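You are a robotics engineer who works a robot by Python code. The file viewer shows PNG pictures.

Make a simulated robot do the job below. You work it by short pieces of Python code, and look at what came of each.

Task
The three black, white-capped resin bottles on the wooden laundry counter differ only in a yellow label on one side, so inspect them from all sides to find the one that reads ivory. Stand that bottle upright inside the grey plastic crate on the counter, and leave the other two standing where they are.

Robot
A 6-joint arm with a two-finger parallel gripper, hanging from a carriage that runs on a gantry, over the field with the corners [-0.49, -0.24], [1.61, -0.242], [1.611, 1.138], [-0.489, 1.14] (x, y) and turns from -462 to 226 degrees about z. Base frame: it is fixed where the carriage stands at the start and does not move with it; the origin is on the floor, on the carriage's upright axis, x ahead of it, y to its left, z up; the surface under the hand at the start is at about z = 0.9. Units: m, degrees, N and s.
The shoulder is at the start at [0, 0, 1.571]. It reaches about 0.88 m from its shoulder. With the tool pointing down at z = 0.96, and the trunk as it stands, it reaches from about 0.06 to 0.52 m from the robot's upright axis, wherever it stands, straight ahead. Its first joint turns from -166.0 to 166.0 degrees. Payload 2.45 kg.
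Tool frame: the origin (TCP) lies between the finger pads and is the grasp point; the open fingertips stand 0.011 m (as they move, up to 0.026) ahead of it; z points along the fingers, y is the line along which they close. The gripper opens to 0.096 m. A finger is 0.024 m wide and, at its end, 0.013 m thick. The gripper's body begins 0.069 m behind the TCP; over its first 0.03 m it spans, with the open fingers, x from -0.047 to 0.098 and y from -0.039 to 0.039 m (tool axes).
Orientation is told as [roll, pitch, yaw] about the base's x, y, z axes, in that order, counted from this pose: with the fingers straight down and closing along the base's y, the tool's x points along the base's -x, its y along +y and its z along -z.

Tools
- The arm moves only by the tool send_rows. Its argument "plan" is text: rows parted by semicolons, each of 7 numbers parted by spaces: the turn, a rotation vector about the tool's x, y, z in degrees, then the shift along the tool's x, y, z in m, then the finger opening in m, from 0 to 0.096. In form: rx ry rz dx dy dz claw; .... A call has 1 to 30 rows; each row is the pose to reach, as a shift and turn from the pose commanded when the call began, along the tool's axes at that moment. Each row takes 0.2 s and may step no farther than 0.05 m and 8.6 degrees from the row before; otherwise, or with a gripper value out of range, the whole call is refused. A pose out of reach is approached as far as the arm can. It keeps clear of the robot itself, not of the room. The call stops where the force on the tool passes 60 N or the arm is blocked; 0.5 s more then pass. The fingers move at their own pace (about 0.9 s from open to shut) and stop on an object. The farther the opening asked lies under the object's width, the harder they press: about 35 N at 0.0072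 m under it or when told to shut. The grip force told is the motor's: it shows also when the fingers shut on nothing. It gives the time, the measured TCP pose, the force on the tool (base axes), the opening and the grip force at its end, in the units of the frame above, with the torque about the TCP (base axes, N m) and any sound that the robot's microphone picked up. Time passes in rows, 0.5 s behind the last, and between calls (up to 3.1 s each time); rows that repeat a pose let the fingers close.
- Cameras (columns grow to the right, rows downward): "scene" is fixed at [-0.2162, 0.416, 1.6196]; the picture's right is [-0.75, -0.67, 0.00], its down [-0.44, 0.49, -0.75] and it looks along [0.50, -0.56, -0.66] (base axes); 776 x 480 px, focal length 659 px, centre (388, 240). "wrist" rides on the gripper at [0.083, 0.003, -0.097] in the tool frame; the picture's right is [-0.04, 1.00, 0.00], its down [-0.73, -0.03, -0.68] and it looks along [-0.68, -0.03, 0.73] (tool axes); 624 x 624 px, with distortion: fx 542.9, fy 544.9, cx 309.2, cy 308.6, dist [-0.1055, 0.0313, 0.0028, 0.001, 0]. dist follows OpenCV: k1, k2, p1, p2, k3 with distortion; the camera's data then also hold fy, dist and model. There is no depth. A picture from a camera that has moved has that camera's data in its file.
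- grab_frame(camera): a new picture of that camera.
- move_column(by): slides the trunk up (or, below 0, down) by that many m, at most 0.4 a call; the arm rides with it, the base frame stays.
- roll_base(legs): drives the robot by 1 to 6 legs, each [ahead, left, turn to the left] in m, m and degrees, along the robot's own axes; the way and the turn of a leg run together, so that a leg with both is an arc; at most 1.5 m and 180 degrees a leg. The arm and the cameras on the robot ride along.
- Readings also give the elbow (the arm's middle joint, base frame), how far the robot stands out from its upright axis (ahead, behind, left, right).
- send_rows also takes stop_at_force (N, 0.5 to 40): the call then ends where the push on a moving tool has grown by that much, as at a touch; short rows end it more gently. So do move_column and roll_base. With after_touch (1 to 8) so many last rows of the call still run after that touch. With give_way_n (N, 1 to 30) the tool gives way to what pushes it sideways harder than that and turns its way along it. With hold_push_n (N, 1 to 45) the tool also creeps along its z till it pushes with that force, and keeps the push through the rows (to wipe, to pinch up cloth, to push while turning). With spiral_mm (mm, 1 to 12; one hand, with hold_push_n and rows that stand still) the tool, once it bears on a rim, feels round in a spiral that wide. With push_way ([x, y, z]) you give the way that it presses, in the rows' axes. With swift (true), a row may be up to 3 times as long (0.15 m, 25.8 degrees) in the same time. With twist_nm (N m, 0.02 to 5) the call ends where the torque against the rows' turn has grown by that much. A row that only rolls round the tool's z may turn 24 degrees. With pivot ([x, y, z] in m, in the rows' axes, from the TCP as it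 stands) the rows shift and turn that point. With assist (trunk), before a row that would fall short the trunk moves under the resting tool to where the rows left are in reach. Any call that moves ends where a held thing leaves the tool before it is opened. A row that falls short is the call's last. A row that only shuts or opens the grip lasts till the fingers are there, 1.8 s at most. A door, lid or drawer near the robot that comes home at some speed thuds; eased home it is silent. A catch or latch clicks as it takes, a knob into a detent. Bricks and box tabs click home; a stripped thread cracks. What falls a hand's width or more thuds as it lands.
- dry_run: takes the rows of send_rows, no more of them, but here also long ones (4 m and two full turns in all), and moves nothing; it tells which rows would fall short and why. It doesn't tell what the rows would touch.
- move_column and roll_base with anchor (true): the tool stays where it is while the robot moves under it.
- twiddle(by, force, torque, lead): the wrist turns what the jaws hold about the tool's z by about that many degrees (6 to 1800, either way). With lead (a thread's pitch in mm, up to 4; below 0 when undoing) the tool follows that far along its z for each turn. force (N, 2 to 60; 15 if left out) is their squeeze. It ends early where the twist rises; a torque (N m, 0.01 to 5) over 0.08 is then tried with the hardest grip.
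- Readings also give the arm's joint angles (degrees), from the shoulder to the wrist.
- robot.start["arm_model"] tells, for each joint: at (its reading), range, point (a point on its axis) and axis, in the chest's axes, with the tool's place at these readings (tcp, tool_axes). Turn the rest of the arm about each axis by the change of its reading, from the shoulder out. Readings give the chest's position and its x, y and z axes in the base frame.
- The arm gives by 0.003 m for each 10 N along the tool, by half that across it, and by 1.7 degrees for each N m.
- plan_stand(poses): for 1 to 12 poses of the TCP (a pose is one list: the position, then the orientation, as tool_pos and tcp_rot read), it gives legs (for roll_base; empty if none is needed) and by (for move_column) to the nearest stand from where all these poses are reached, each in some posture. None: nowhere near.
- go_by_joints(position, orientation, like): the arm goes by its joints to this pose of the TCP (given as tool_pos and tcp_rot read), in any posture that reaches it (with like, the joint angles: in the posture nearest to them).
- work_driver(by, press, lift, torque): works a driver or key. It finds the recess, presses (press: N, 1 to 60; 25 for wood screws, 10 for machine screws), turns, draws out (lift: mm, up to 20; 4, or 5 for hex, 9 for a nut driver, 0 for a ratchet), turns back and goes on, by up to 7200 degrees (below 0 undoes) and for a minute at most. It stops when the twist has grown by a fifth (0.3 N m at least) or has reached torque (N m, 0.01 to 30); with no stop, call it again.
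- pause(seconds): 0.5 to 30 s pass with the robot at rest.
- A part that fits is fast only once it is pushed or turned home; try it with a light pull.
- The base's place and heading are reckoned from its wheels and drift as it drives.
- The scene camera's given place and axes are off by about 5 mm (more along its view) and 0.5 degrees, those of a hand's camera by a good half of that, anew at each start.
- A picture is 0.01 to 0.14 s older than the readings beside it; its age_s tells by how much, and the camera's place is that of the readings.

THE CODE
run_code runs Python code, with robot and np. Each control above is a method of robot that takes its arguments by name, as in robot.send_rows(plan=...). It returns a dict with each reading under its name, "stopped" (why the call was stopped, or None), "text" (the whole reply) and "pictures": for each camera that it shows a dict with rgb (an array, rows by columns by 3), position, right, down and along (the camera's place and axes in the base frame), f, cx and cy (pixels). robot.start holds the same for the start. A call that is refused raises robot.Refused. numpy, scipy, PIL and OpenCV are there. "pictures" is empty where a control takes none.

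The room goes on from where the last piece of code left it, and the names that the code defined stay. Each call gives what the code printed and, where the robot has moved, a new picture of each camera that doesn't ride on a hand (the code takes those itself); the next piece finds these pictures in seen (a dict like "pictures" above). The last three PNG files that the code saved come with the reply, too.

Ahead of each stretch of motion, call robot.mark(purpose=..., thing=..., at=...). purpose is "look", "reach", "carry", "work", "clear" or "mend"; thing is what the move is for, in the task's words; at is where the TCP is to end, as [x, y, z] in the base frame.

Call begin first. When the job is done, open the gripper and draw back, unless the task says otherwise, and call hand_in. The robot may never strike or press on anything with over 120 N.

Request:
begin()

```text
The code runs in /workdir/runs/start0.
t: 0.0
tool_pos: [0.5256, -0.0481, 1.1213]
tcp_rot: [-0.1, 0.0, 0.0]
contact_force: [-0.7, -0.3, 0.0]
moment: [-0.02, -0.03, -0.02]
opening: 0.0961
finger_force: 0.0
joint angles: [5.2, 33.5, 0.0, 72.3, 0.0, -105.8, -5.2]
elbow: [0.2239, -0.0204, 1.2968]
trunk travel left (down, up): [-0.525, 0.077]
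robot x, y, heading: [-0.0002, -0.002, 0.3]
stands out: [0.573, 0.094, 0.108, 0.122]
chest position: [0.0002, -0.0009, 1.5704]
chest axes: [[1.0, 0.0, 0.0], [0.0, 1.0, 0.0], [0.0, 0.0, 1.0]]
at 0 s; pictures: scene
```

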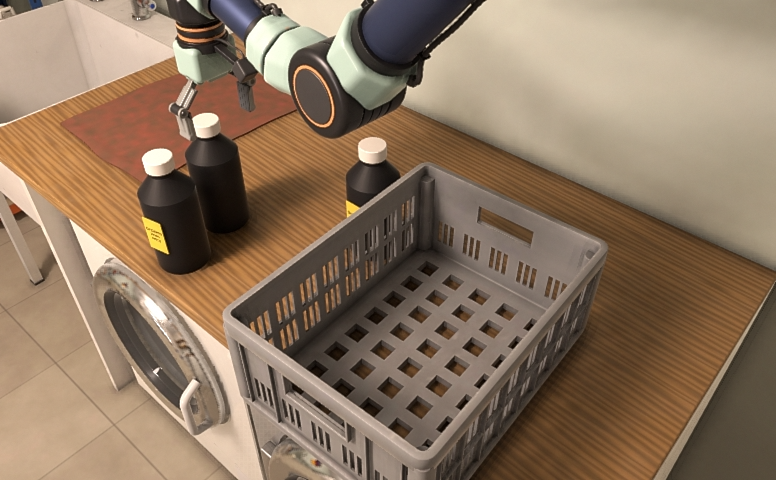

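```python
import pprint
from PIL import Image
s=robot.start
for k,v in s.items():
    if k not in('pictures','text'): print(k, v)
print({k:(v if k!='rgb' else v.shape) for k,v in s['pictures']['scene'].items()})
r=robot.grab_frame(camera='wrist')
w=r['pictures']['wrist']
print({k:(v if k!='rgb' else v.shape) for k,v in w.items()})
Image.fromarray(w['rgb']).save('w0.png')
sc=s['pictures']['scene']
Image.fromarray(sc['rgb'][90:290,110:430]).resize((1280,800),Image.LANCZOS).save('s0.png')
```

```text
stopped None
t 0.0
tool_pos [0.5256, -0.0481, 1.1213]
tcp_rot [-0.1, 0.0, 0.0]
contact_force [-0.7, -0.3, 0.0]
moment [-0.02, -0.03, -0.02]
opening 0.0961
finger_force 0.0
joint angles [5.2, 33.5, 0.0, 72.3, 0.0, -105.8, -5.2]
elbow [0.2239, -0.0204, 1.2968]
trunk travel left (down, up) [-0.525, 0.077]
robot x, y, heading [-0.0002, -0.002, 0.3]
stands out [0.573, 0.094, 0.108, 0.122]
chest position [0.0002, -0.0009, 1.5704]
chest axes [[1.0, 0.0, 0.0], [0.0, 1.0, 0.0], [0.0, 0.0, 1.0]]
arm_model {'at': [5.23, 33.48, 0.0, 72.29, -0.01, -105.77, -5.23], 'range': [[-164.0, 164.0], [-66.0, 124.0], [0.0, 0.0], [2.0, 147.0], [-164.0, 164.0], [-115.0, 55.0], [-172.0, 172.0]], 'point': [[0.0, 0.0, 0.1009], [0.0, 0.0, 0.0], [0.0583, -0.0053, -0.0886], [0.2248, -0.0206, -0.2751], [0.3279, -0.03, -0.2838], [0.526, -0.0482, -0.2276], [0.526, -0.0482, -0.2976]], 'axis': [[0.0, 0.0, -1.0], [-0.0912, -0.9958, 0.0], [0.0, 0.0, 0.0], [-0.0912, -0.9958, 0.0], [0.9583, -0.0877, 0.2719], [-0.0912, -0.9958, 0.0001], [0.0, -0.0001, -1.0]], 'slides': [False, False, False, False, False, False, False], 'tcp': [0.526, -0.0482, -0.4492], 'tool_axes': [[-1.0, 0.0001, 0.0], [0.0001, 1.0, -0.0001], [0.0, -0.0001, -1.0]]}
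{'position': array([-0.2162,  0.416 ,  1.6196]), 'right': array([-0.746 , -0.6659,  0.    ]), 'down': array([-0.4398,  0.4927, -0.7509]), 'along': array([ 0.5001, -0.5602, -0.6604]), 'f': 659.4, 'cx': 388.0, 'cy': 240.0, 'age_s': 0.117, 'rgb': (480, 776, 3)}
{'position': array([ 0.4435, -0.0461,  1.2188]), 'right': array([4.010e-02, 9.992e-01, 5.000e-04]), 'down': array([ 0.7336, -0.0297,  0.679 ]), 'along': array([ 0.6784, -0.0268, -0.7341]), 'f': 542.9, 'cx': 309.2, 'cy': 308.6, 'fy': 544.9, 'dist': array([-0.1055,  0.0313,  0.0028,  0.001 ,  0.    ]), 'model': 'radial', 'age_s': 0.117, 'rgb': (624, 624, 3)}
at 0 s; pictures: w0.png, s0.png
```

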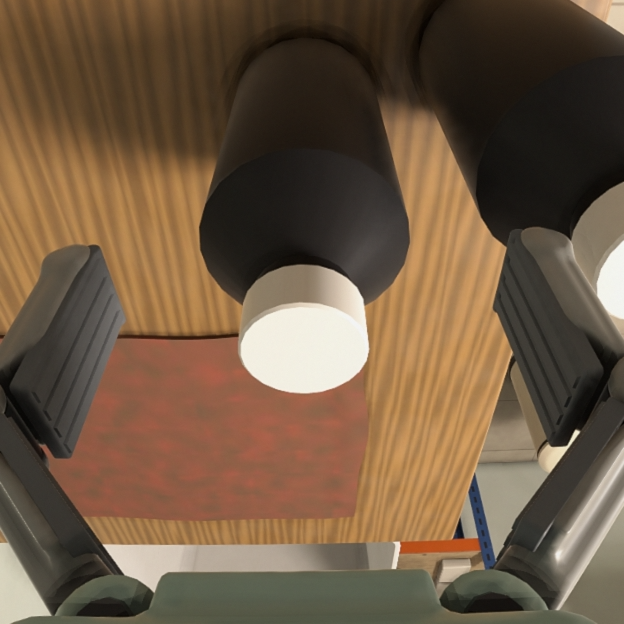

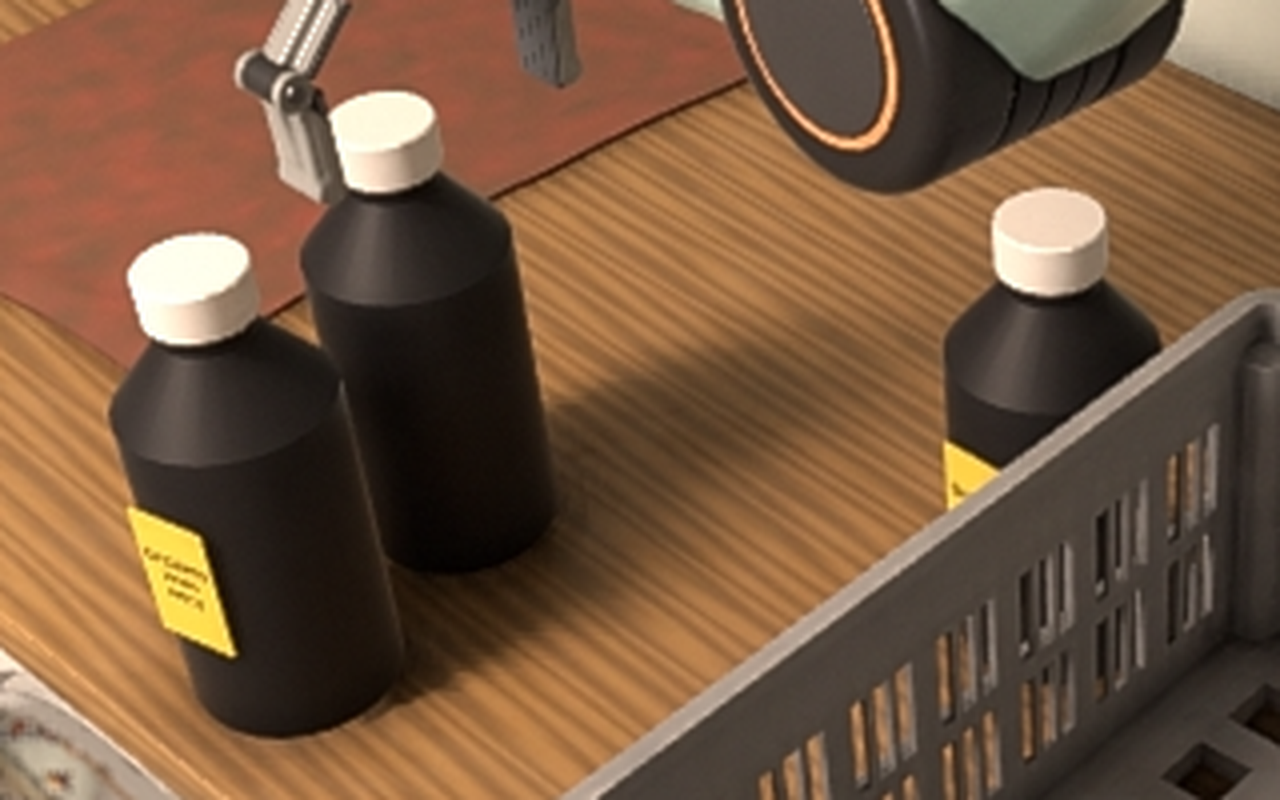

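```python
import cv2
def ray(c,u,v):
    if 'dist' in c:
        K=np.array([[c['f'],0,c['cx']],[0,c['fy'],c['cy']],[0,0,1]])
        p=cv2.undistortPoints(np.array([[[u,v]]],float),K,np.array(c['dist']))[0,0]
    else: p=[(u-c['cx'])/c['f'],(v-c['cy'])/c['f']]
    d=p[0]*c['right']+p[1]*c['down']+c['along']
    return np.array(c['position']),d/np.linalg.norm(d)
def onz(c,u,v,z):
    o,d=ray(c,u,v); return o+d*(z-o[2])/d[2]
def tri(*obs):
    A=np.zeros((3,3));b=np.zeros(3)
    for c,u,v in obs:
        o,d=ray(c,u,v);M=np.eye(3)-np.outer(d,d);A+=M;b+=M@o
    p=np.linalg.solve(A,b)
    return p,[np.linalg.norm(np.cross(p-ray(*x)[0],ray(*x)[1])) for x in obs]
def proj(c,P):
    P=np.atleast_2d(P)-c['position']
    q=np.c_[P@c['right'],P@c['down'],P@c['along']]
    if 'dist' in c:
        K=np.array([[c['f'],0,c['cx']],[0,c['fy'],c['cy']],[0,0,1]])
        return cv2.projectPoints(q,np.zeros(3),np.zeros(3),K,np.array(c['dist']))[0][:,0]
    return np.c_[c['cx']+c['f']*q[:,0]/q[:,2],c['cy']+c['f']*q[:,1]/q[:,2]]
w0=w
pB,e=tri((sc,110+383/4-.5,90+121/4-.5),(w,304,347));print(pB,e)
zt=pB[2]
print('A',onz(sc,110+189/4-.5,90+266/4-.5,zt),'C',onz(sc,110+1049/4-.5,90+219/4-.5,zt))
print('cap dia',np.linalg.norm(onz(w,239,347,zt)-onz(w,369,347,zt)))
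for z in (0.9,):
    print('B base front',onz(w,305,38,z), onz(sc,110+468/4,90+572/4,z))
for z in (1.05,1.07,1.09):
  print(z,[onz(sc,u,v,z).round(3) for u,v in[(224,316),(425,162),(608,243),(424,470)]])
print([onz(sc,u,v,.905).round(3) for u,v in[(430,249),(296,362)]])
print('counter',[onz(sc,u,v,.9).round(3) for u,v in[(0,155),(222,335),(400,105),(775,270),(655,479),(0,125),(175,58)]])
Image.fromarray(sc['rgb'][205:265,130:190]).resize((900,900),Image.BICUBIC).save('s0.png')
Image.fromarray(sc['rgb'][140:480,200:630]).resize((1290,1020),Image.BICUBIC).save('s1.png')
```

```text
[ 0.57784163 -0.05333584  1.09193728] [np.float64(0.0004045420084313955), np.float64(0.00040454200843144606)]
A [0.5478525  0.05213559 1.09193728] C [ 0.34111392 -0.17288311  1.09193728]
cap dia 0.04434535210413439
B base front [ 0.53267541 -0.05194245  0.9       ] [ 0.54143488 -0.02831838  0.9       ]
1.05 [array([0.268, 0.158, 1.05 ]), array([ 0.292, -0.238,  1.05 ]), array([-0.002, -0.253,  1.05 ]), array([-0.027,  0.154,  1.05 ])]
1.07 [array([0.251, 0.167, 1.07 ]), array([ 0.274, -0.215,  1.07 ]), array([-0.01, -0.23,  1.07]), array([-0.034,  0.163,  1.07 ])]
1.09 [array([0.234, 0.176, 1.09 ]), array([ 0.257, -0.192,  1.09 ]), array([-0.017, -0.206,  1.09 ]), array([-0.041,  0.172,  1.09 ])]
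[array([ 0.26 , -0.219,  0.905]), array([0.251, 0.08 , 0.905])]
counter [array([1.055, 0.12 , 0.9  ]), array([0.369, 0.115, 0.9  ]), array([ 0.603, -0.54 ,  0.9  ]), array([-0.172, -0.546,  0.9  ]), array([-0.186, -0.087,  0.9  ]), array([1.164, 0.07 , 0.9  ]), array([ 1.153, -0.348,  0.9  ])]
at 0 s; pictures: s0.png, s1.png
```

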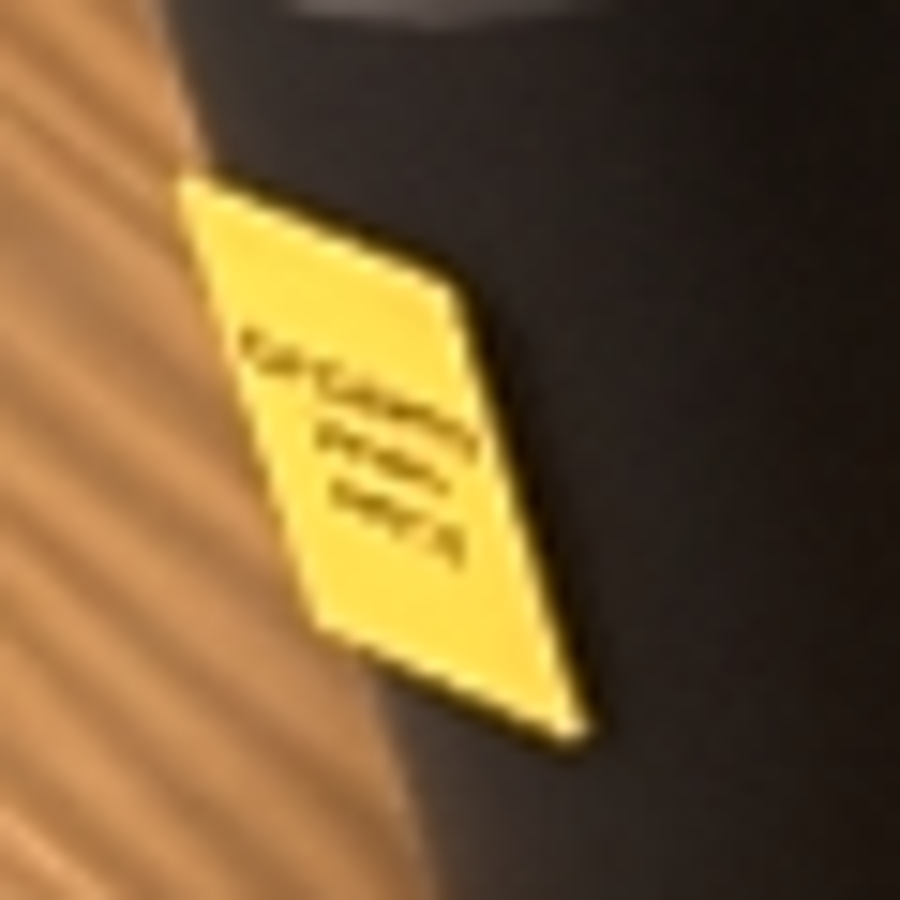

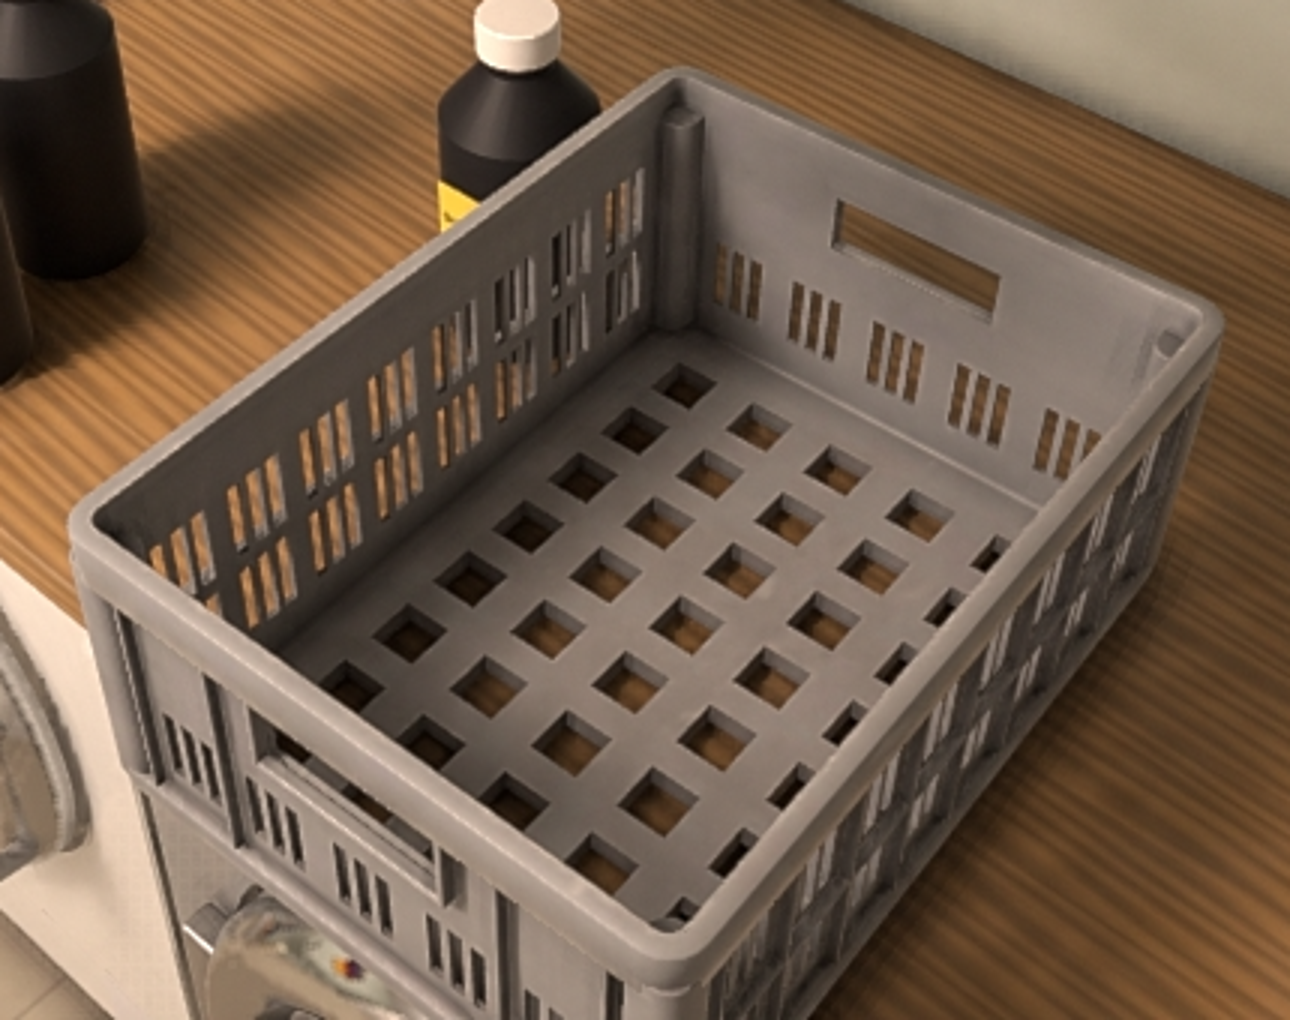

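```python
fr=[robot.grab_frame(camera='scene')['pictures']['scene']['rgb'].astype(float) for i in range(12)]
av=np.mean(fr,0); sc_av=av
pA=np.array([0.548,0.052,zt]);pC=np.array([0.341,-0.173,zt])
# label corners of A
cs=[(130+178/15-.5,205+172/15-.5),(130+455/15-.5,205+287/15-.5),(130+592/15-.5,205+745/15-.5),(130+315/15-.5,205+627/15-.5)]
from scipy.optimize import least_squares
def lab(p,c0):
    az,R,wd,z0,z1=p
    n=np.array([np.cos(az),np.sin(az),0]);t=np.array([-np.sin(az),np.cos(az),0])
    c=np.array([c0[0],c0[1],0])+R*n
    return np.array([c-t*wd/2+[0,0,z1],c+t*wd/2+[0,0,z1],c+t*wd/2+[0,0,z0],c-t*wd/2+[0,0,z0]])
f=least_squares(lambda p:(proj(sc,lab(p,pA))-cs).ravel(),[1.6,.045,.05,.94,1.0]);print(np.degrees(f.x[0]),f.x,f.fun.round(2))
LA=f.x
H=cv2.getPerspectiveTransform(np.float32(cs),np.float32([[50,50],[650,50],[650,650],[50,650]]))
o=cv2.warpPerspective(av.astype(np.float32),H,(700,700),flags=cv2.INTER_LANCZOS4)
Image.fromarray(np.clip(o,0,255).astype(np.uint8)).save('s0.png')
Image.fromarray(av[185:235,335:385].astype(np.uint8)).resize((750,750),Image.BICUBIC).save('s1.png')
for az in (80,90,100,110,120): print(az,proj(sc,lab([np.radians(az),*LA[1:]],pC)).round(1).tolist())
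```

```text
102.96955378162514 [1.79715774 0.04148718 0.03681029 0.9445203  1.00450323] [-0.26  0.01  0.04  0.06 -0.04 -0.06  0.27 -0.01]
80 [[343.8, 196.8], [358.1, 208.6], [359.3, 238.8], [345.5, 226.8]]
90 [[345.3, 199.8], [362.9, 209.9], [363.9, 240.1], [346.9, 229.9]]
100 [[347.6, 202.6], [368.1, 210.6], [368.9, 240.9], [349.2, 232.7]]
110 [[350.8, 205.1], [373.4, 210.8], [374.0, 241.0], [352.2, 235.3]]
120 [[354.7, 207.2], [378.7, 210.4], [379.0, 240.6], [355.9, 237.4]]
at 0 s; pictures: s0.png, s1.png
```

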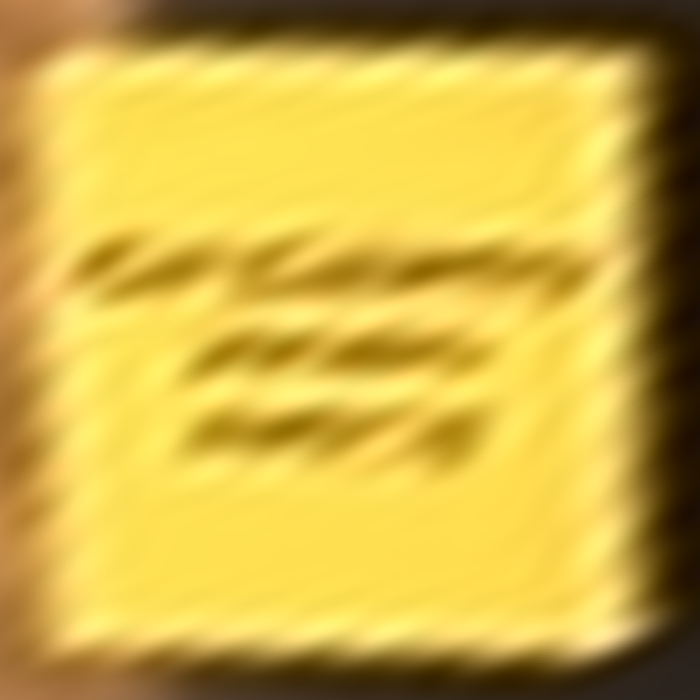

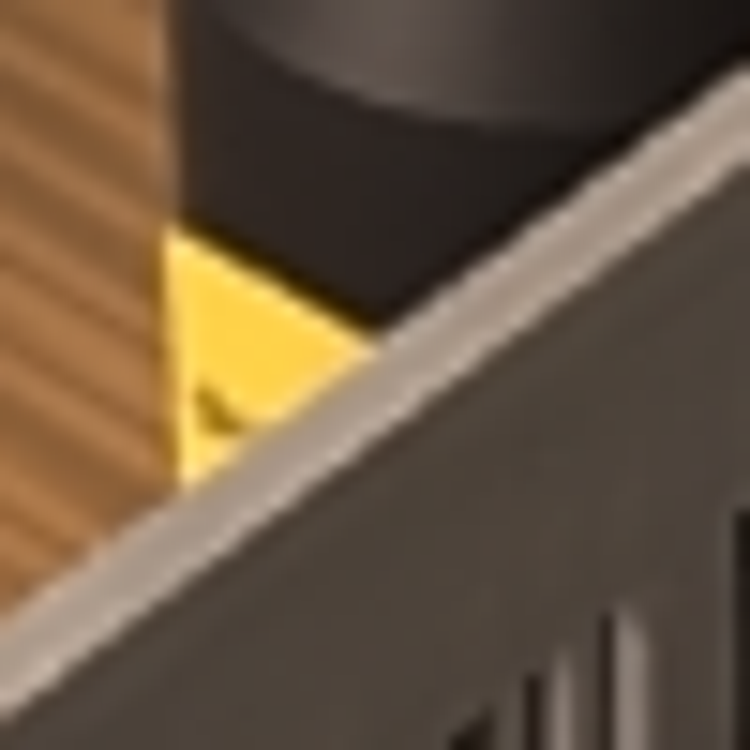

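```python
from scipy.spatial.transform import Rotation as Ro, Slerp
from scipy.interpolate import CubicSpline, PchipInterpolator
R0=np.diag([-1.,1,-1])
def Rof(rpy): return Ro.from_euler('xyz',rpy,degrees=True).as_matrix()@R0
def rpy(R): return Ro.from_matrix(R@R0).as_euler('xyz',degrees=True)
cur={'p':np.array(s['tool_pos']),'R':Rof(s['tcp_rot']),'e':np.array(s['tcp_rot'],float),'g':0.096}
def upd(r):
    cur['p']=np.array(r['tool_pos']);cur['R']=Rof(r['tcp_rot']);cur['e']=np.array(r['tcp_rot'],float)
def rows(poses):
    out=[]
    for p,R,g in poses:
        rv=Ro.from_matrix(cur['R'].T@R).as_rotvec(degrees=True);d=cur['R'].T@(p-cur['p'])
        out.append(' '.join('%.3f'%x for x in rv)+' '+' '.join('%.5f'%x for x in d)+' %.4f'%g)
    return '; '.join(out)
def path(wps,vmax=0.04,amax=7.5,n=None):
    # wps: [x,y,z,roll,pitch,yaw,grip]; smooth path from the present pose
    W=np.array([[*cur['p'],*cur['e'],cur['g']]]+[list(x) for x in wps],float)
    seg=np.maximum(np.linalg.norm(np.diff(W[:,:3],axis=0),axis=1)/vmax,np.linalg.norm(np.diff(W[:,3:6],axis=0),axis=1)/amax)+1e-6
    T=np.r_[0,np.cumsum(seg)];f=PchipInterpolator(T,W)
    N=n or int(np.ceil(T[-1]))+2
    while True:
        v=np.minimum(np.minimum(np.arange(1,N+1),np.arange(N,0,-1))/2.5,1);u=np.cumsum(v)/v.sum()*T[-1]
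        Q=np.vstack([W[0],f(u)]);Rs=[Rof(q[3:6]) for q in Q]
        dm=np.linalg.norm(np.diff(Q[:,:3],axis=0),axis=1).max()
        am=max(np.degrees(Ro.from_matrix(a.T@b).magnitude()) for a,b in zip(Rs,Rs[1:]))
        if dm<min(0.048,vmax*1.2) and am<8.3: break
        N+=1
    return [(q[:3],R,float(np.clip(q[6],0,.096))) for q,R in zip(Q[1:],Rs[1:])]
Rs0=Rof(s['tcp_rot'])
camT={k:Rs0.T@w0[k] for k in('right','down','along')};camP=Rs0.T@(w0['position']-np.array(s['tool_pos']))
def camat(p,R):
    c=dict(w0);c['position']=p+R@camP
    for k in camT:c[k]=R@camT[k]
    return c
def show(r):
    for k in ('stopped','t','tool_pos','tcp_rot','contact_force','moment','opening','finger_force','joint angles','elbow'): print(k,r.get(k))
LAw=lab(LA,pA);LCw=lab([np.radians(92),*LA[1:]],pC)
for V in ([0.45,0.16,1.09,0,-20,-92],[0.46,0.165,1.085,0,-20,-90],[0.46,0.165,1.085,0,-20,-95]):
    c=camat(np.array(V[:3]),Rof(V[3:]));print(V,c['position'].round(3),c['along'].round(2));print(proj(c,LAw).round().tolist(),proj(c,LCw).round().tolist())
P=path([[0.485,0.04,1.155,0,-8,-45,.096],[0.46,0.165,1.085,0,-20,-92,.096]])
print(len(P));print(np.array([p[0] for p in P]).round(3))
print(robot.dry_run(plan=rows(P))['text'])
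```

```text
[0.45, 0.16, 1.09, 0, -20, -92] [0.456 0.27  1.154] [-0.06 -0.89 -0.46]
[[578.0, 168.0], [488.0, 184.0], [465.0, 88.0], [544.0, 71.0]] [[220.0, 378.0], [175.0, 380.0], [182.0, 313.0], [224.0, 311.0]]
[0.46, 0.165, 1.085, 0, -20, -90] [0.462 0.275 1.149] [-0.03 -0.89 -0.46]
[[545.0, 192.0], [457.0, 205.0], [438.0, 107.0], [516.0, 93.0]] [[195.0, 385.0], [150.0, 387.0], [158.0, 320.0], [200.0, 318.0]]
[0.46, 0.165, 1.085, 0, -20, -95] [0.471 0.275 1.149] [-0.1  -0.88 -0.46]
[[566.0, 178.0], [475.0, 197.0], [453.0, 98.0], [533.0, 78.0]] [[229.0, 388.0], [186.0, 391.0], [192.0, 324.0], [233.0, 321.0]]
15
[[ 0.523 -0.044  1.126]
 [ 0.517 -0.034  1.134]
 [ 0.51  -0.021  1.142]
 [ 0.503 -0.008  1.148]
 [ 0.497  0.006  1.152]
 [ 0.491  0.02   1.154]
 [ 0.486  0.035  1.155]
 [ 0.482  0.051  1.154]
 [ 0.477  0.068  1.15 ]
 [ 0.473  0.085  1.143]
 [ 0.47   0.103  1.133]
 [ 0.466  0.121  1.12 ]
 [ 0.463  0.141  1.105]
 [ 0.461  0.157  1.092]
 [ 0.46   0.165  1.085]]
every row is in reach
at 0 s; pictures: scene
```

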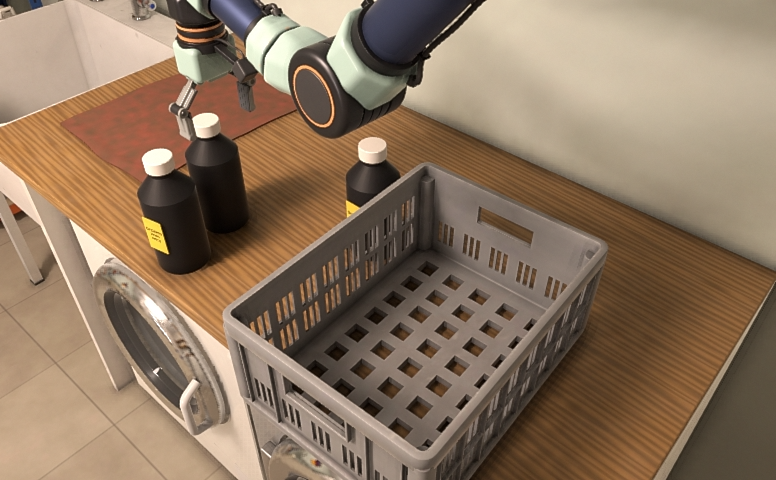

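```python
robot.mark(purpose='look',thing='yellow labels of the resin bottles',at=[0.46,0.165,1.085])
r=robot.send_rows(plan=rows(P));show(r);upd(r)
w1=robot.grab_frame(camera='wrist')['pictures']['wrist']
Image.fromarray(w1['rgb']).save('w1.png')
def rect(c,L,name,nfr=1):
    q=proj(c,L).astype(np.float32)
    H=cv2.getPerspectiveTransform(q,np.float32([[130,100],[500,100],[500,700],[130,700]]))
    return cv2.warpPerspective(c['rgb'],H,(630,800),flags=cv2.INTER_CUBIC)
Image.fromarray(np.hstack([rect(w1,LAw,''),rect(w1,LCw,'')])).save('l1.png')
```

```text
stopped None
t 3.5
tool_pos [0.462, 0.1666, 1.0861]
tcp_rot [0.1, -20.1, -92.2]
contact_force [0.3, -0.6, -0.4]
moment [0.04, 0.0, -0.01]
opening 0.0961
finger_force 0.0
joint angles [-27.6, 31.6, 0.0, 66.3, -18.3, -107.2, 115.9]
elbow [0.1931, 0.1028, 1.2901]
at 4 s; pictures: scene, w1.png, l1.png
```

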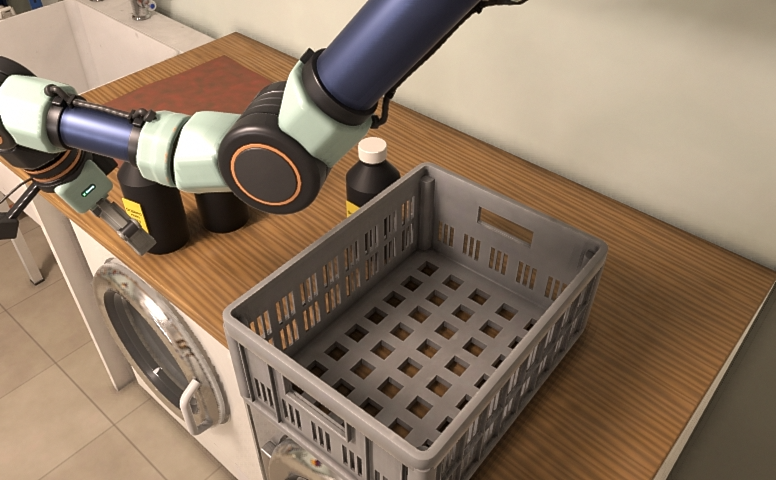

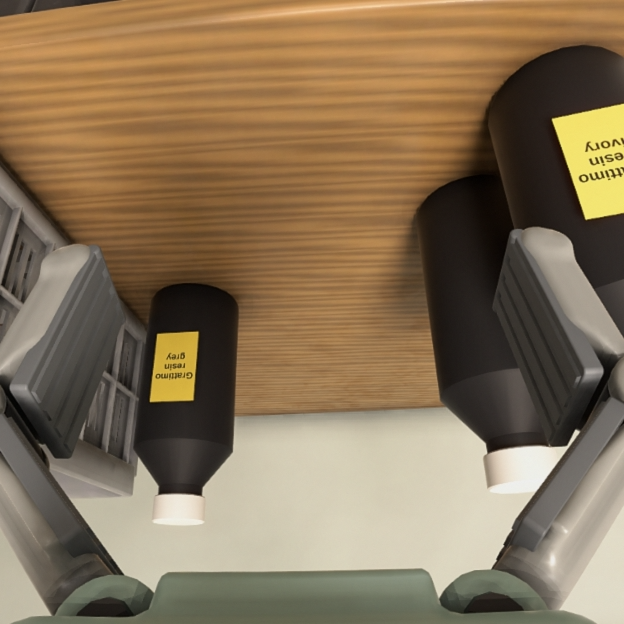

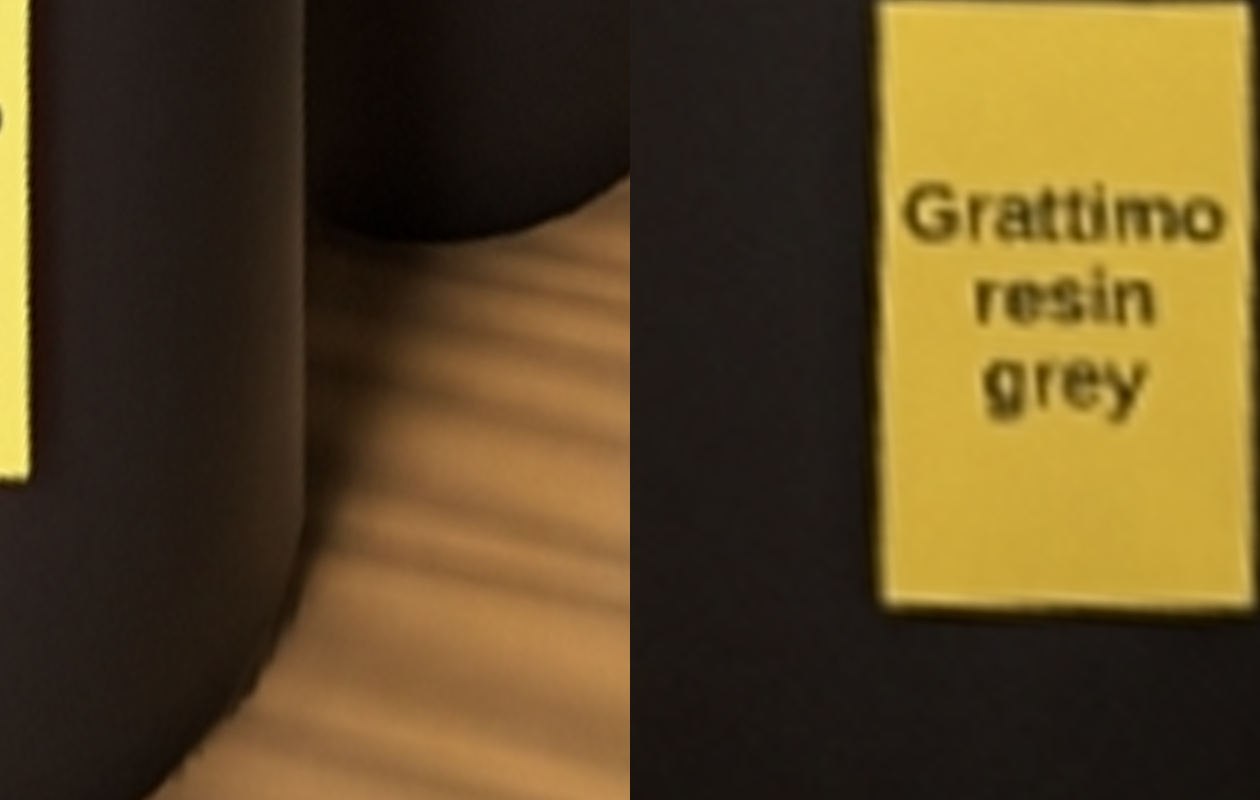

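```python
print(r['text'])
s1=robot.grab_frame(camera='scene')['pictures']['scene']
w1b=robot.grab_frame(camera='wrist')['pictures']['wrist']
a=Image.fromarray(sc['rgb'][120:290,90:270]).resize((720,680),Image.LANCZOS);b=Image.fromarray(s1['rgb'][120:290,90:270]).resize((720,680),Image.LANCZOS)
Image.fromarray(np.hstack([a,b])).save('s0.png')
Image.fromarray(w1b['rgb'][20:260,464:624]).resize((640,960),Image.LANCZOS).rotate(180).save('l1.png')
Image.fromarray(w1b['rgb']).resize((1248,1248),Image.LANCZOS).save('w1.png')
print(np.abs(w1b['rgb'].astype(float)-w1['rgb']).mean())
```

```text
t: 3.5
tool_pos: [0.462, 0.1666, 1.0861]
tcp_rot: [0.1, -20.1, -92.2]
contact_force: [0.3, -0.6, -0.4]
moment: [0.04, 0.0, -0.01]
opening: 0.0961
finger_force: 0.0
joint angles: [-27.6, 31.6, 0.0, 66.3, -18.3, -107.2, 115.9]
elbow: [0.1931, 0.1028, 1.2901]
joints allow a turn about the tool's z of: [50.0, -280.0]
trunk travel left (down, up): [-0.525, 0.077]
robot x, y, heading: [-0.0002, -0.002, 0.3]
stands out: [0.531, 0.095, 0.305, 0.122]
chest position: [0.0001, -0.001, 1.5704]
chest axes: [[1.0, 0.0, -0.0001], [0.0, 1.0, -0.0001], [0.0001, 0.0001, 1.0]]
12.334755266546132
at 4 s; pictures: s0.png, l1.png, w1.png
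```

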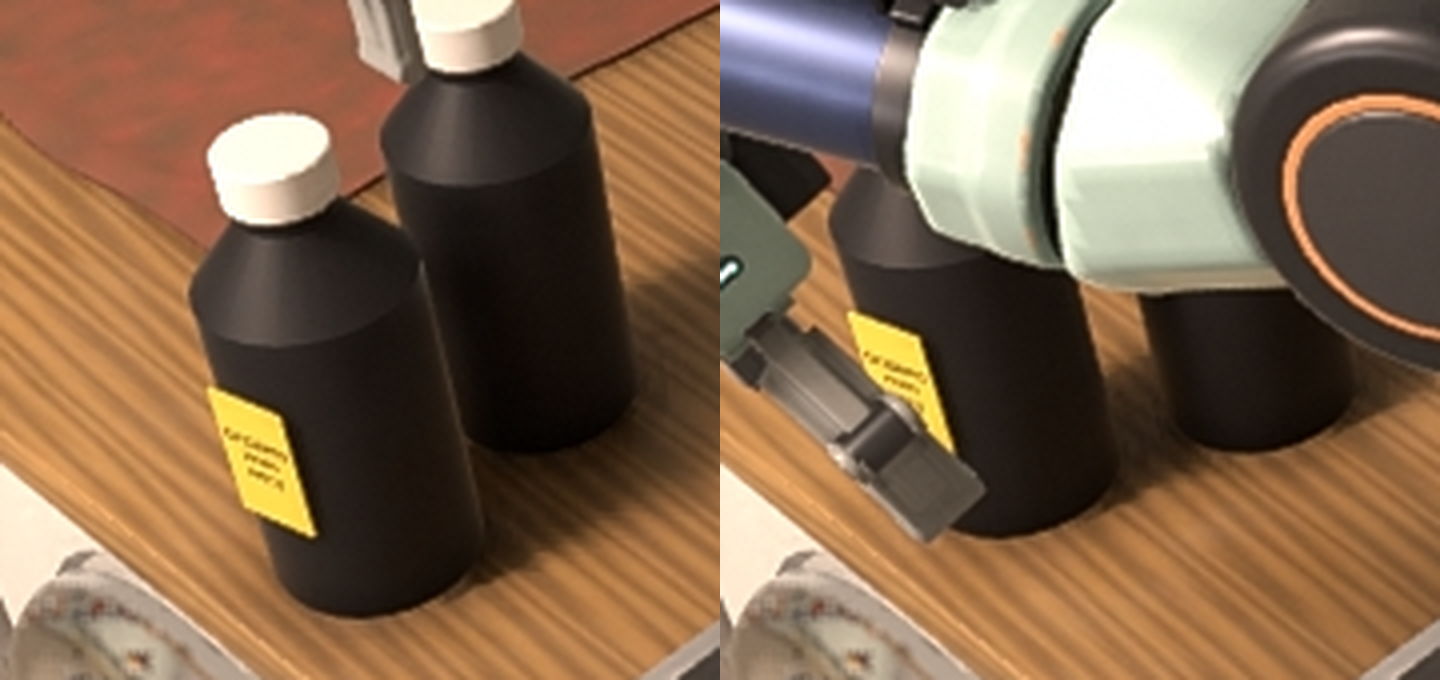

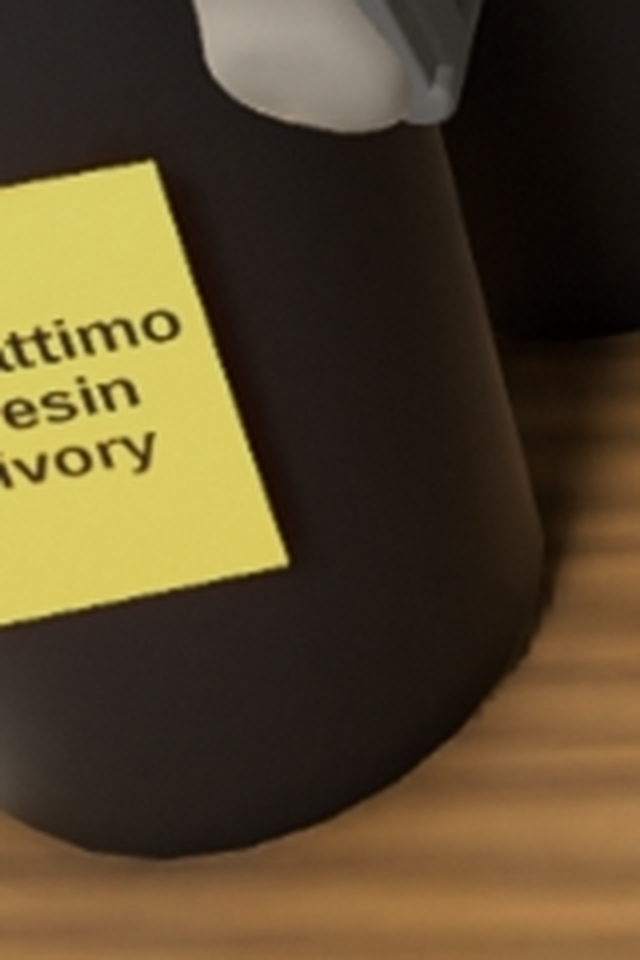

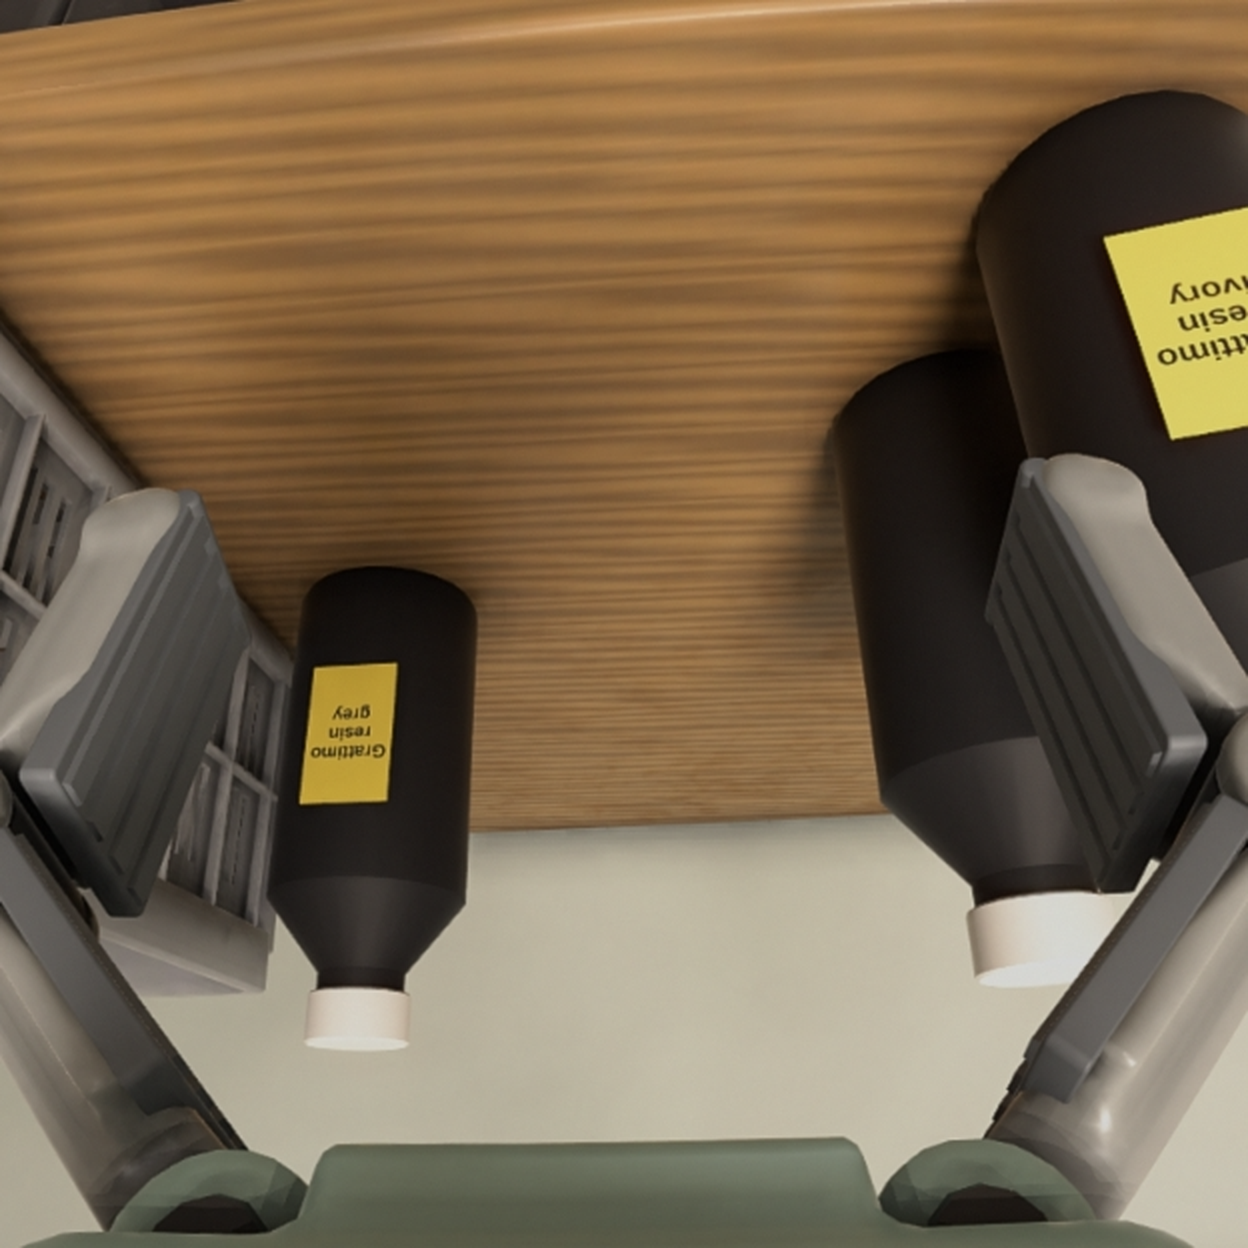

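```python
def W(u,v):return (w1b,u/2-.25,v/2-.25)
print('A label TR',tri((s1,90+(921-720)/4-.375,120+335/4-.375),W(1172,439)))
print('old',LAw.round(4))
print('C cap top',tri((sc,110+1049/4-.5,90+219/4-.5),W(357,1042)))
print('C label TL',tri((sc,335+168/15-.5,185+228/15-.5),W(387,801)))
print('B cap top',tri((w0,304,347),W(1050,968)), tri((sc,110+383/4-.5,90+121/4-.5),W(1050,968)))
for z in (1.0045,1.01):
    a=onz(sc,90+207/4-.375,120+387/4-.375,z);b=onz(s1,90+(850-720)/4-.375,120+312/4-.375,z);print(a,b,b-a)
    a=onz(sc,90+281/4-.375,120+415/4-.375,z);b=onz(s1,90+(921-720)/4-.375,120+335/4-.375,z);print(a,b,b-a)
# base circle of A
pts=[onz(*W(u,v),0.9)[:2] for u,v in [(985,197),(1020,153),(1062,122),(1110,100),(1165,90),(1205,97),(1240,116)]]
f=least_squares(lambda p:np.linalg.norm(np.array(pts)-p[:2],axis=1)-p[2],[.59,.05,.04]);print(f.x,f.fun.round(4))
pts=[onz(*W(u,v),0.9)[:2] for u,v in [(305,597),(318,580),(345,570),(380,566),(420,570),(450,581),(472,600)]]
f=least_squares(lambda p:np.linalg.norm(np.array(pts)-p[:2],axis=1)-p[2],[.34,-.17,.04]);print(f.x,f.fun.round(4))
```

```text
A label TR (array([0.57462211, 0.0850027 , 1.01249655]), [np.float64(0.0004270650920935963), np.float64(0.0004270650920936041)])
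old [[0.5566 0.0966 1.0045]
 [0.5208 0.0883 1.0045]
 [0.5208 0.0883 0.9445]
 [0.5566 0.0966 0.9445]]
C cap top (array([ 0.33142475, -0.16236929,  1.10230528]), [np.float64(0.0009116789519785933), np.float64(0.0009116789519786673)])
C label TL (array([ 0.34858917, -0.12198093,  1.01705073]), [np.float64(0.000946540003475064), np.float64(0.0009465400034748875)])
B cap top (array([ 0.56998694, -0.05278205,  1.09971237]), [np.float64(9.747042934171795e-05), np.float64(9.747042934179439e-05)]) (array([ 0.5675374 , -0.0471127 ,  1.09961838]), [np.float64(0.001064965579660067), np.float64(0.001064965579660275)])
[0.55558874 0.09675187 1.0045    ] [0.61695828 0.09107247 1.0045    ] [ 0.06136954 -0.0056794   0.        ]
[0.52145176 0.08782002 1.0045    ] [0.58436329 0.08096185 1.0045    ] [ 0.06291152 -0.00685817  0.        ]
[0.54868768 0.09960647 1.01      ] [0.60950848 0.09397785 1.01      ] [ 0.0608208  -0.00562861  0.        ]
[0.51485595 0.09075449 1.01      ] [0.57720494 0.08395764 1.01      ] [ 0.06234899 -0.00679685  0.        ]
[0.60302119 0.04457202 0.04070576] [ 0.0003 -0.0003 -0.0003  0.0002  0.0005 -0.0001 -0.0002]
[ 0.32535965 -0.18311447  0.04152376] [ 0.0003  0.     -0.0006 -0.0001  0.0006  0.0002 -0.0004]
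at 4 s; pictures: none, as the robot has not moved
```

```python
am=s['arm_model']
def fk(q):
    T=np.eye(4)
    for i in range(7):
        ax=np.array(am['axis'][i]);
        if np.linalg.norm(ax)<.5: continue
        R=Ro.from_rotvec(ax/np.linalg.norm(ax)*np.radians(q[i]-am['at'][i])).as_matrix();p=np.array(am['point'][i])
        M=np.eye(4);M[:3,:3]=R;M[:3,3]=p-R@p;T=T@M
    return T[:3,:3]@am['tcp']+T[:3,3],T[:3,:3]@np.array(am['tool_axes']).T
idx=[0,1,3,4,5,6];lo=np.array(am['range'])[idx,0];hi=np.array(am['range'])[idx,1]
def ik(p,R,chest=(0,0,1.5704),q0=(0,35,70,0,-100,90)):
    def res(x):
        q=np.zeros(7);q[idx]=x;a,b=fk(q)
        return np.r_[a+chest-p,0.2*Ro.from_matrix(b.T@R).as_rotvec()]
    f=least_squares(res,q0,bounds=(lo,hi));return f.x.round(1),round(np.linalg.norm(f.fun),4)
print(fk(r['joint angles'])[0]+[0,0,1.5704])
for z in (1.09,1.15,1.2,1.25,1.28,1.30,1.33):
    ok=[x for x in np.arange(0.1,0.7,0.01) if ik(np.array([x,0,z]),Rof([0,0,-90]))[1]<5e-4]
    print(z,(round(min(ok),2),round(max(ok),2)) if ok else None)
for z in (1.09,1.15,1.2,1.25,1.29): print(z,ik(np.array([0.599,0.052,z]),Rof([0,0,-90])))
# crate rim far corner
print('rim corner',tri((sc,425,163),W(262,988)))
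for z in (1.06,1.07,1.08):
  print(z,[onz(sc,u,v,z).round(3) for u,v in[(224,316),(425,162),(608,243),(424,470)]])
print(robot.plan_stand(poses=[[0.599,0.052,1.09,0,0,-90],[0.599,0.052,1.29,0,0,-90],[0.14,-0.02,1.29,0,0,-90],[0.14,-0.02,1.10,0,0,-90]])['text'])
```

```text
[0.46101067 0.16596826 1.08561133]
1.09 (np.float64(0.1), np.float64(0.61))
1.15 (np.float64(0.5), np.float64(0.63))
1.2 (np.float64(0.55), np.float64(0.64))
1.25 (np.float64(0.59), np.float64(0.65))
1.28 (np.float64(0.61), np.float64(0.65))
1.3 (np.float64(0.62), np.float64(0.66))
1.33 (np.float64(0.63), np.float64(0.66))
1.09 (array([ -5. ,  52.8,  30. ,  -0. , -82.8,  95. ]), np.float64(0.0))
1.15 (array([ -5. ,  50.1,  46.7,  -0. , -96.9,  95. ]), np.float64(0.0))
1.2 (array([  -5. ,   51.1,   54.2,   -0. , -105.3,   95. ]), np.float64(0.0))
1.25 (array([  -5. ,   53.5,   58.9,   -0. , -112.4,   95. ]), np.float64(0.0))
1.29 (array([  -5. ,   57.5,   57.8,   -0. , -115. ,   95. ]), np.float64(0.0093))
rim corner (array([ 0.27068622, -0.20955901,  1.07390242]), [np.float64(0.0010956334237155806), np.float64(0.001095633423715436)])
1.06 [array([0.259, 0.163, 1.06 ]), array([ 0.283, -0.226,  1.06 ]), array([-0.006, -0.242,  1.06 ]), array([-0.031,  0.158,  1.06 ])]
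1.07 [array([0.251, 0.167, 1.07 ]), array([ 0.274, -0.215,  1.07 ]), array([-0.01, -0.23,  1.07]), array([-0.034,  0.163,  1.07 ])]
1.08 [array([0.242, 0.172, 1.08 ]), array([ 0.266, -0.203,  1.08 ]), array([-0.014, -0.218,  1.08 ]), array([-0.037,  0.168,  1.08 ])]
legs: None
by: None
at 4 s; pictures: scene
```

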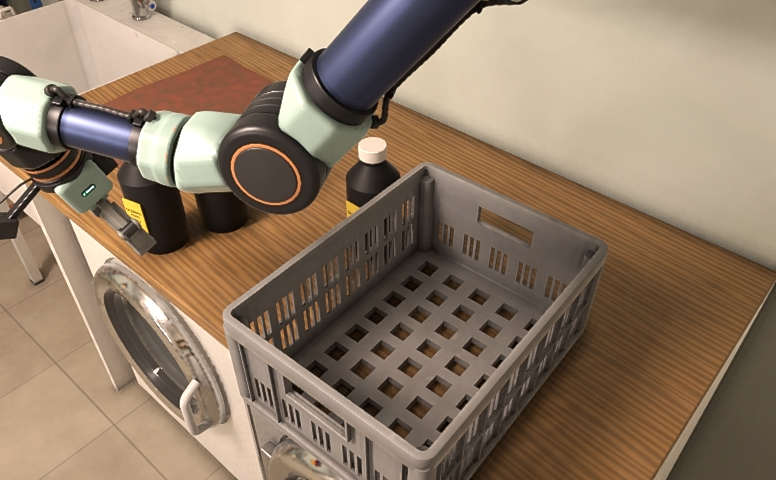

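```python
P=path([[0.53,0.13,1.128,0,-10,-91,.088],[0.597,0.062,1.135,0,0,-90,.08]],vmax=0.03)
print(np.array([p[0] for p in P]).round(3))
d=robot.dry_run(plan=rows(P))['text'];print(d)
if 'every row is in reach' in d:
    robot.mark(purpose='reach',thing='resin bottle labelled ivory',at=[0.599,0.052,1.096])
    r=robot.send_rows(plan=rows(P));show(r);upd(r);cur['g']=.08
    w2=robot.grab_frame(camera='wrist')['pictures']['wrist']
    s2=robot.grab_frame(camera='scene')['pictures']['scene']
    Image.fromarray(w2['rgb']).resize((1248,1248),Image.LANCZOS).save('w2.png')
    Image.fromarray(s2['rgb'][60:280,60:280]).resize((880,880),Image.LANCZOS).save('s2.png')
```

```text
[[0.47  0.164 1.093]
 [0.486 0.157 1.105]
 [0.505 0.146 1.118]
 [0.524 0.134 1.127]
 [0.542 0.121 1.13 ]
 [0.56  0.105 1.132]
 [0.577 0.087 1.134]
 [0.59  0.07  1.135]
 [0.597 0.062 1.135]]
every row is in reach
stopped None
t 6.0
tool_pos [0.5971, 0.0607, 1.1339]
tcp_rot [-0.1, 0.2, -89.7]
contact_force [-0.2, -0.3, 0.1]
moment [0.0, -0.02, 0.0]
opening 0.08
finger_force 0.1
joint angles [-5.8, 49.8, 0.0, 44.3, 0.2, -94.1, 95.5]
elbow [0.293, 0.0289, 1.3682]
at 6 s; pictures: scene, w2.png, s2.png
```

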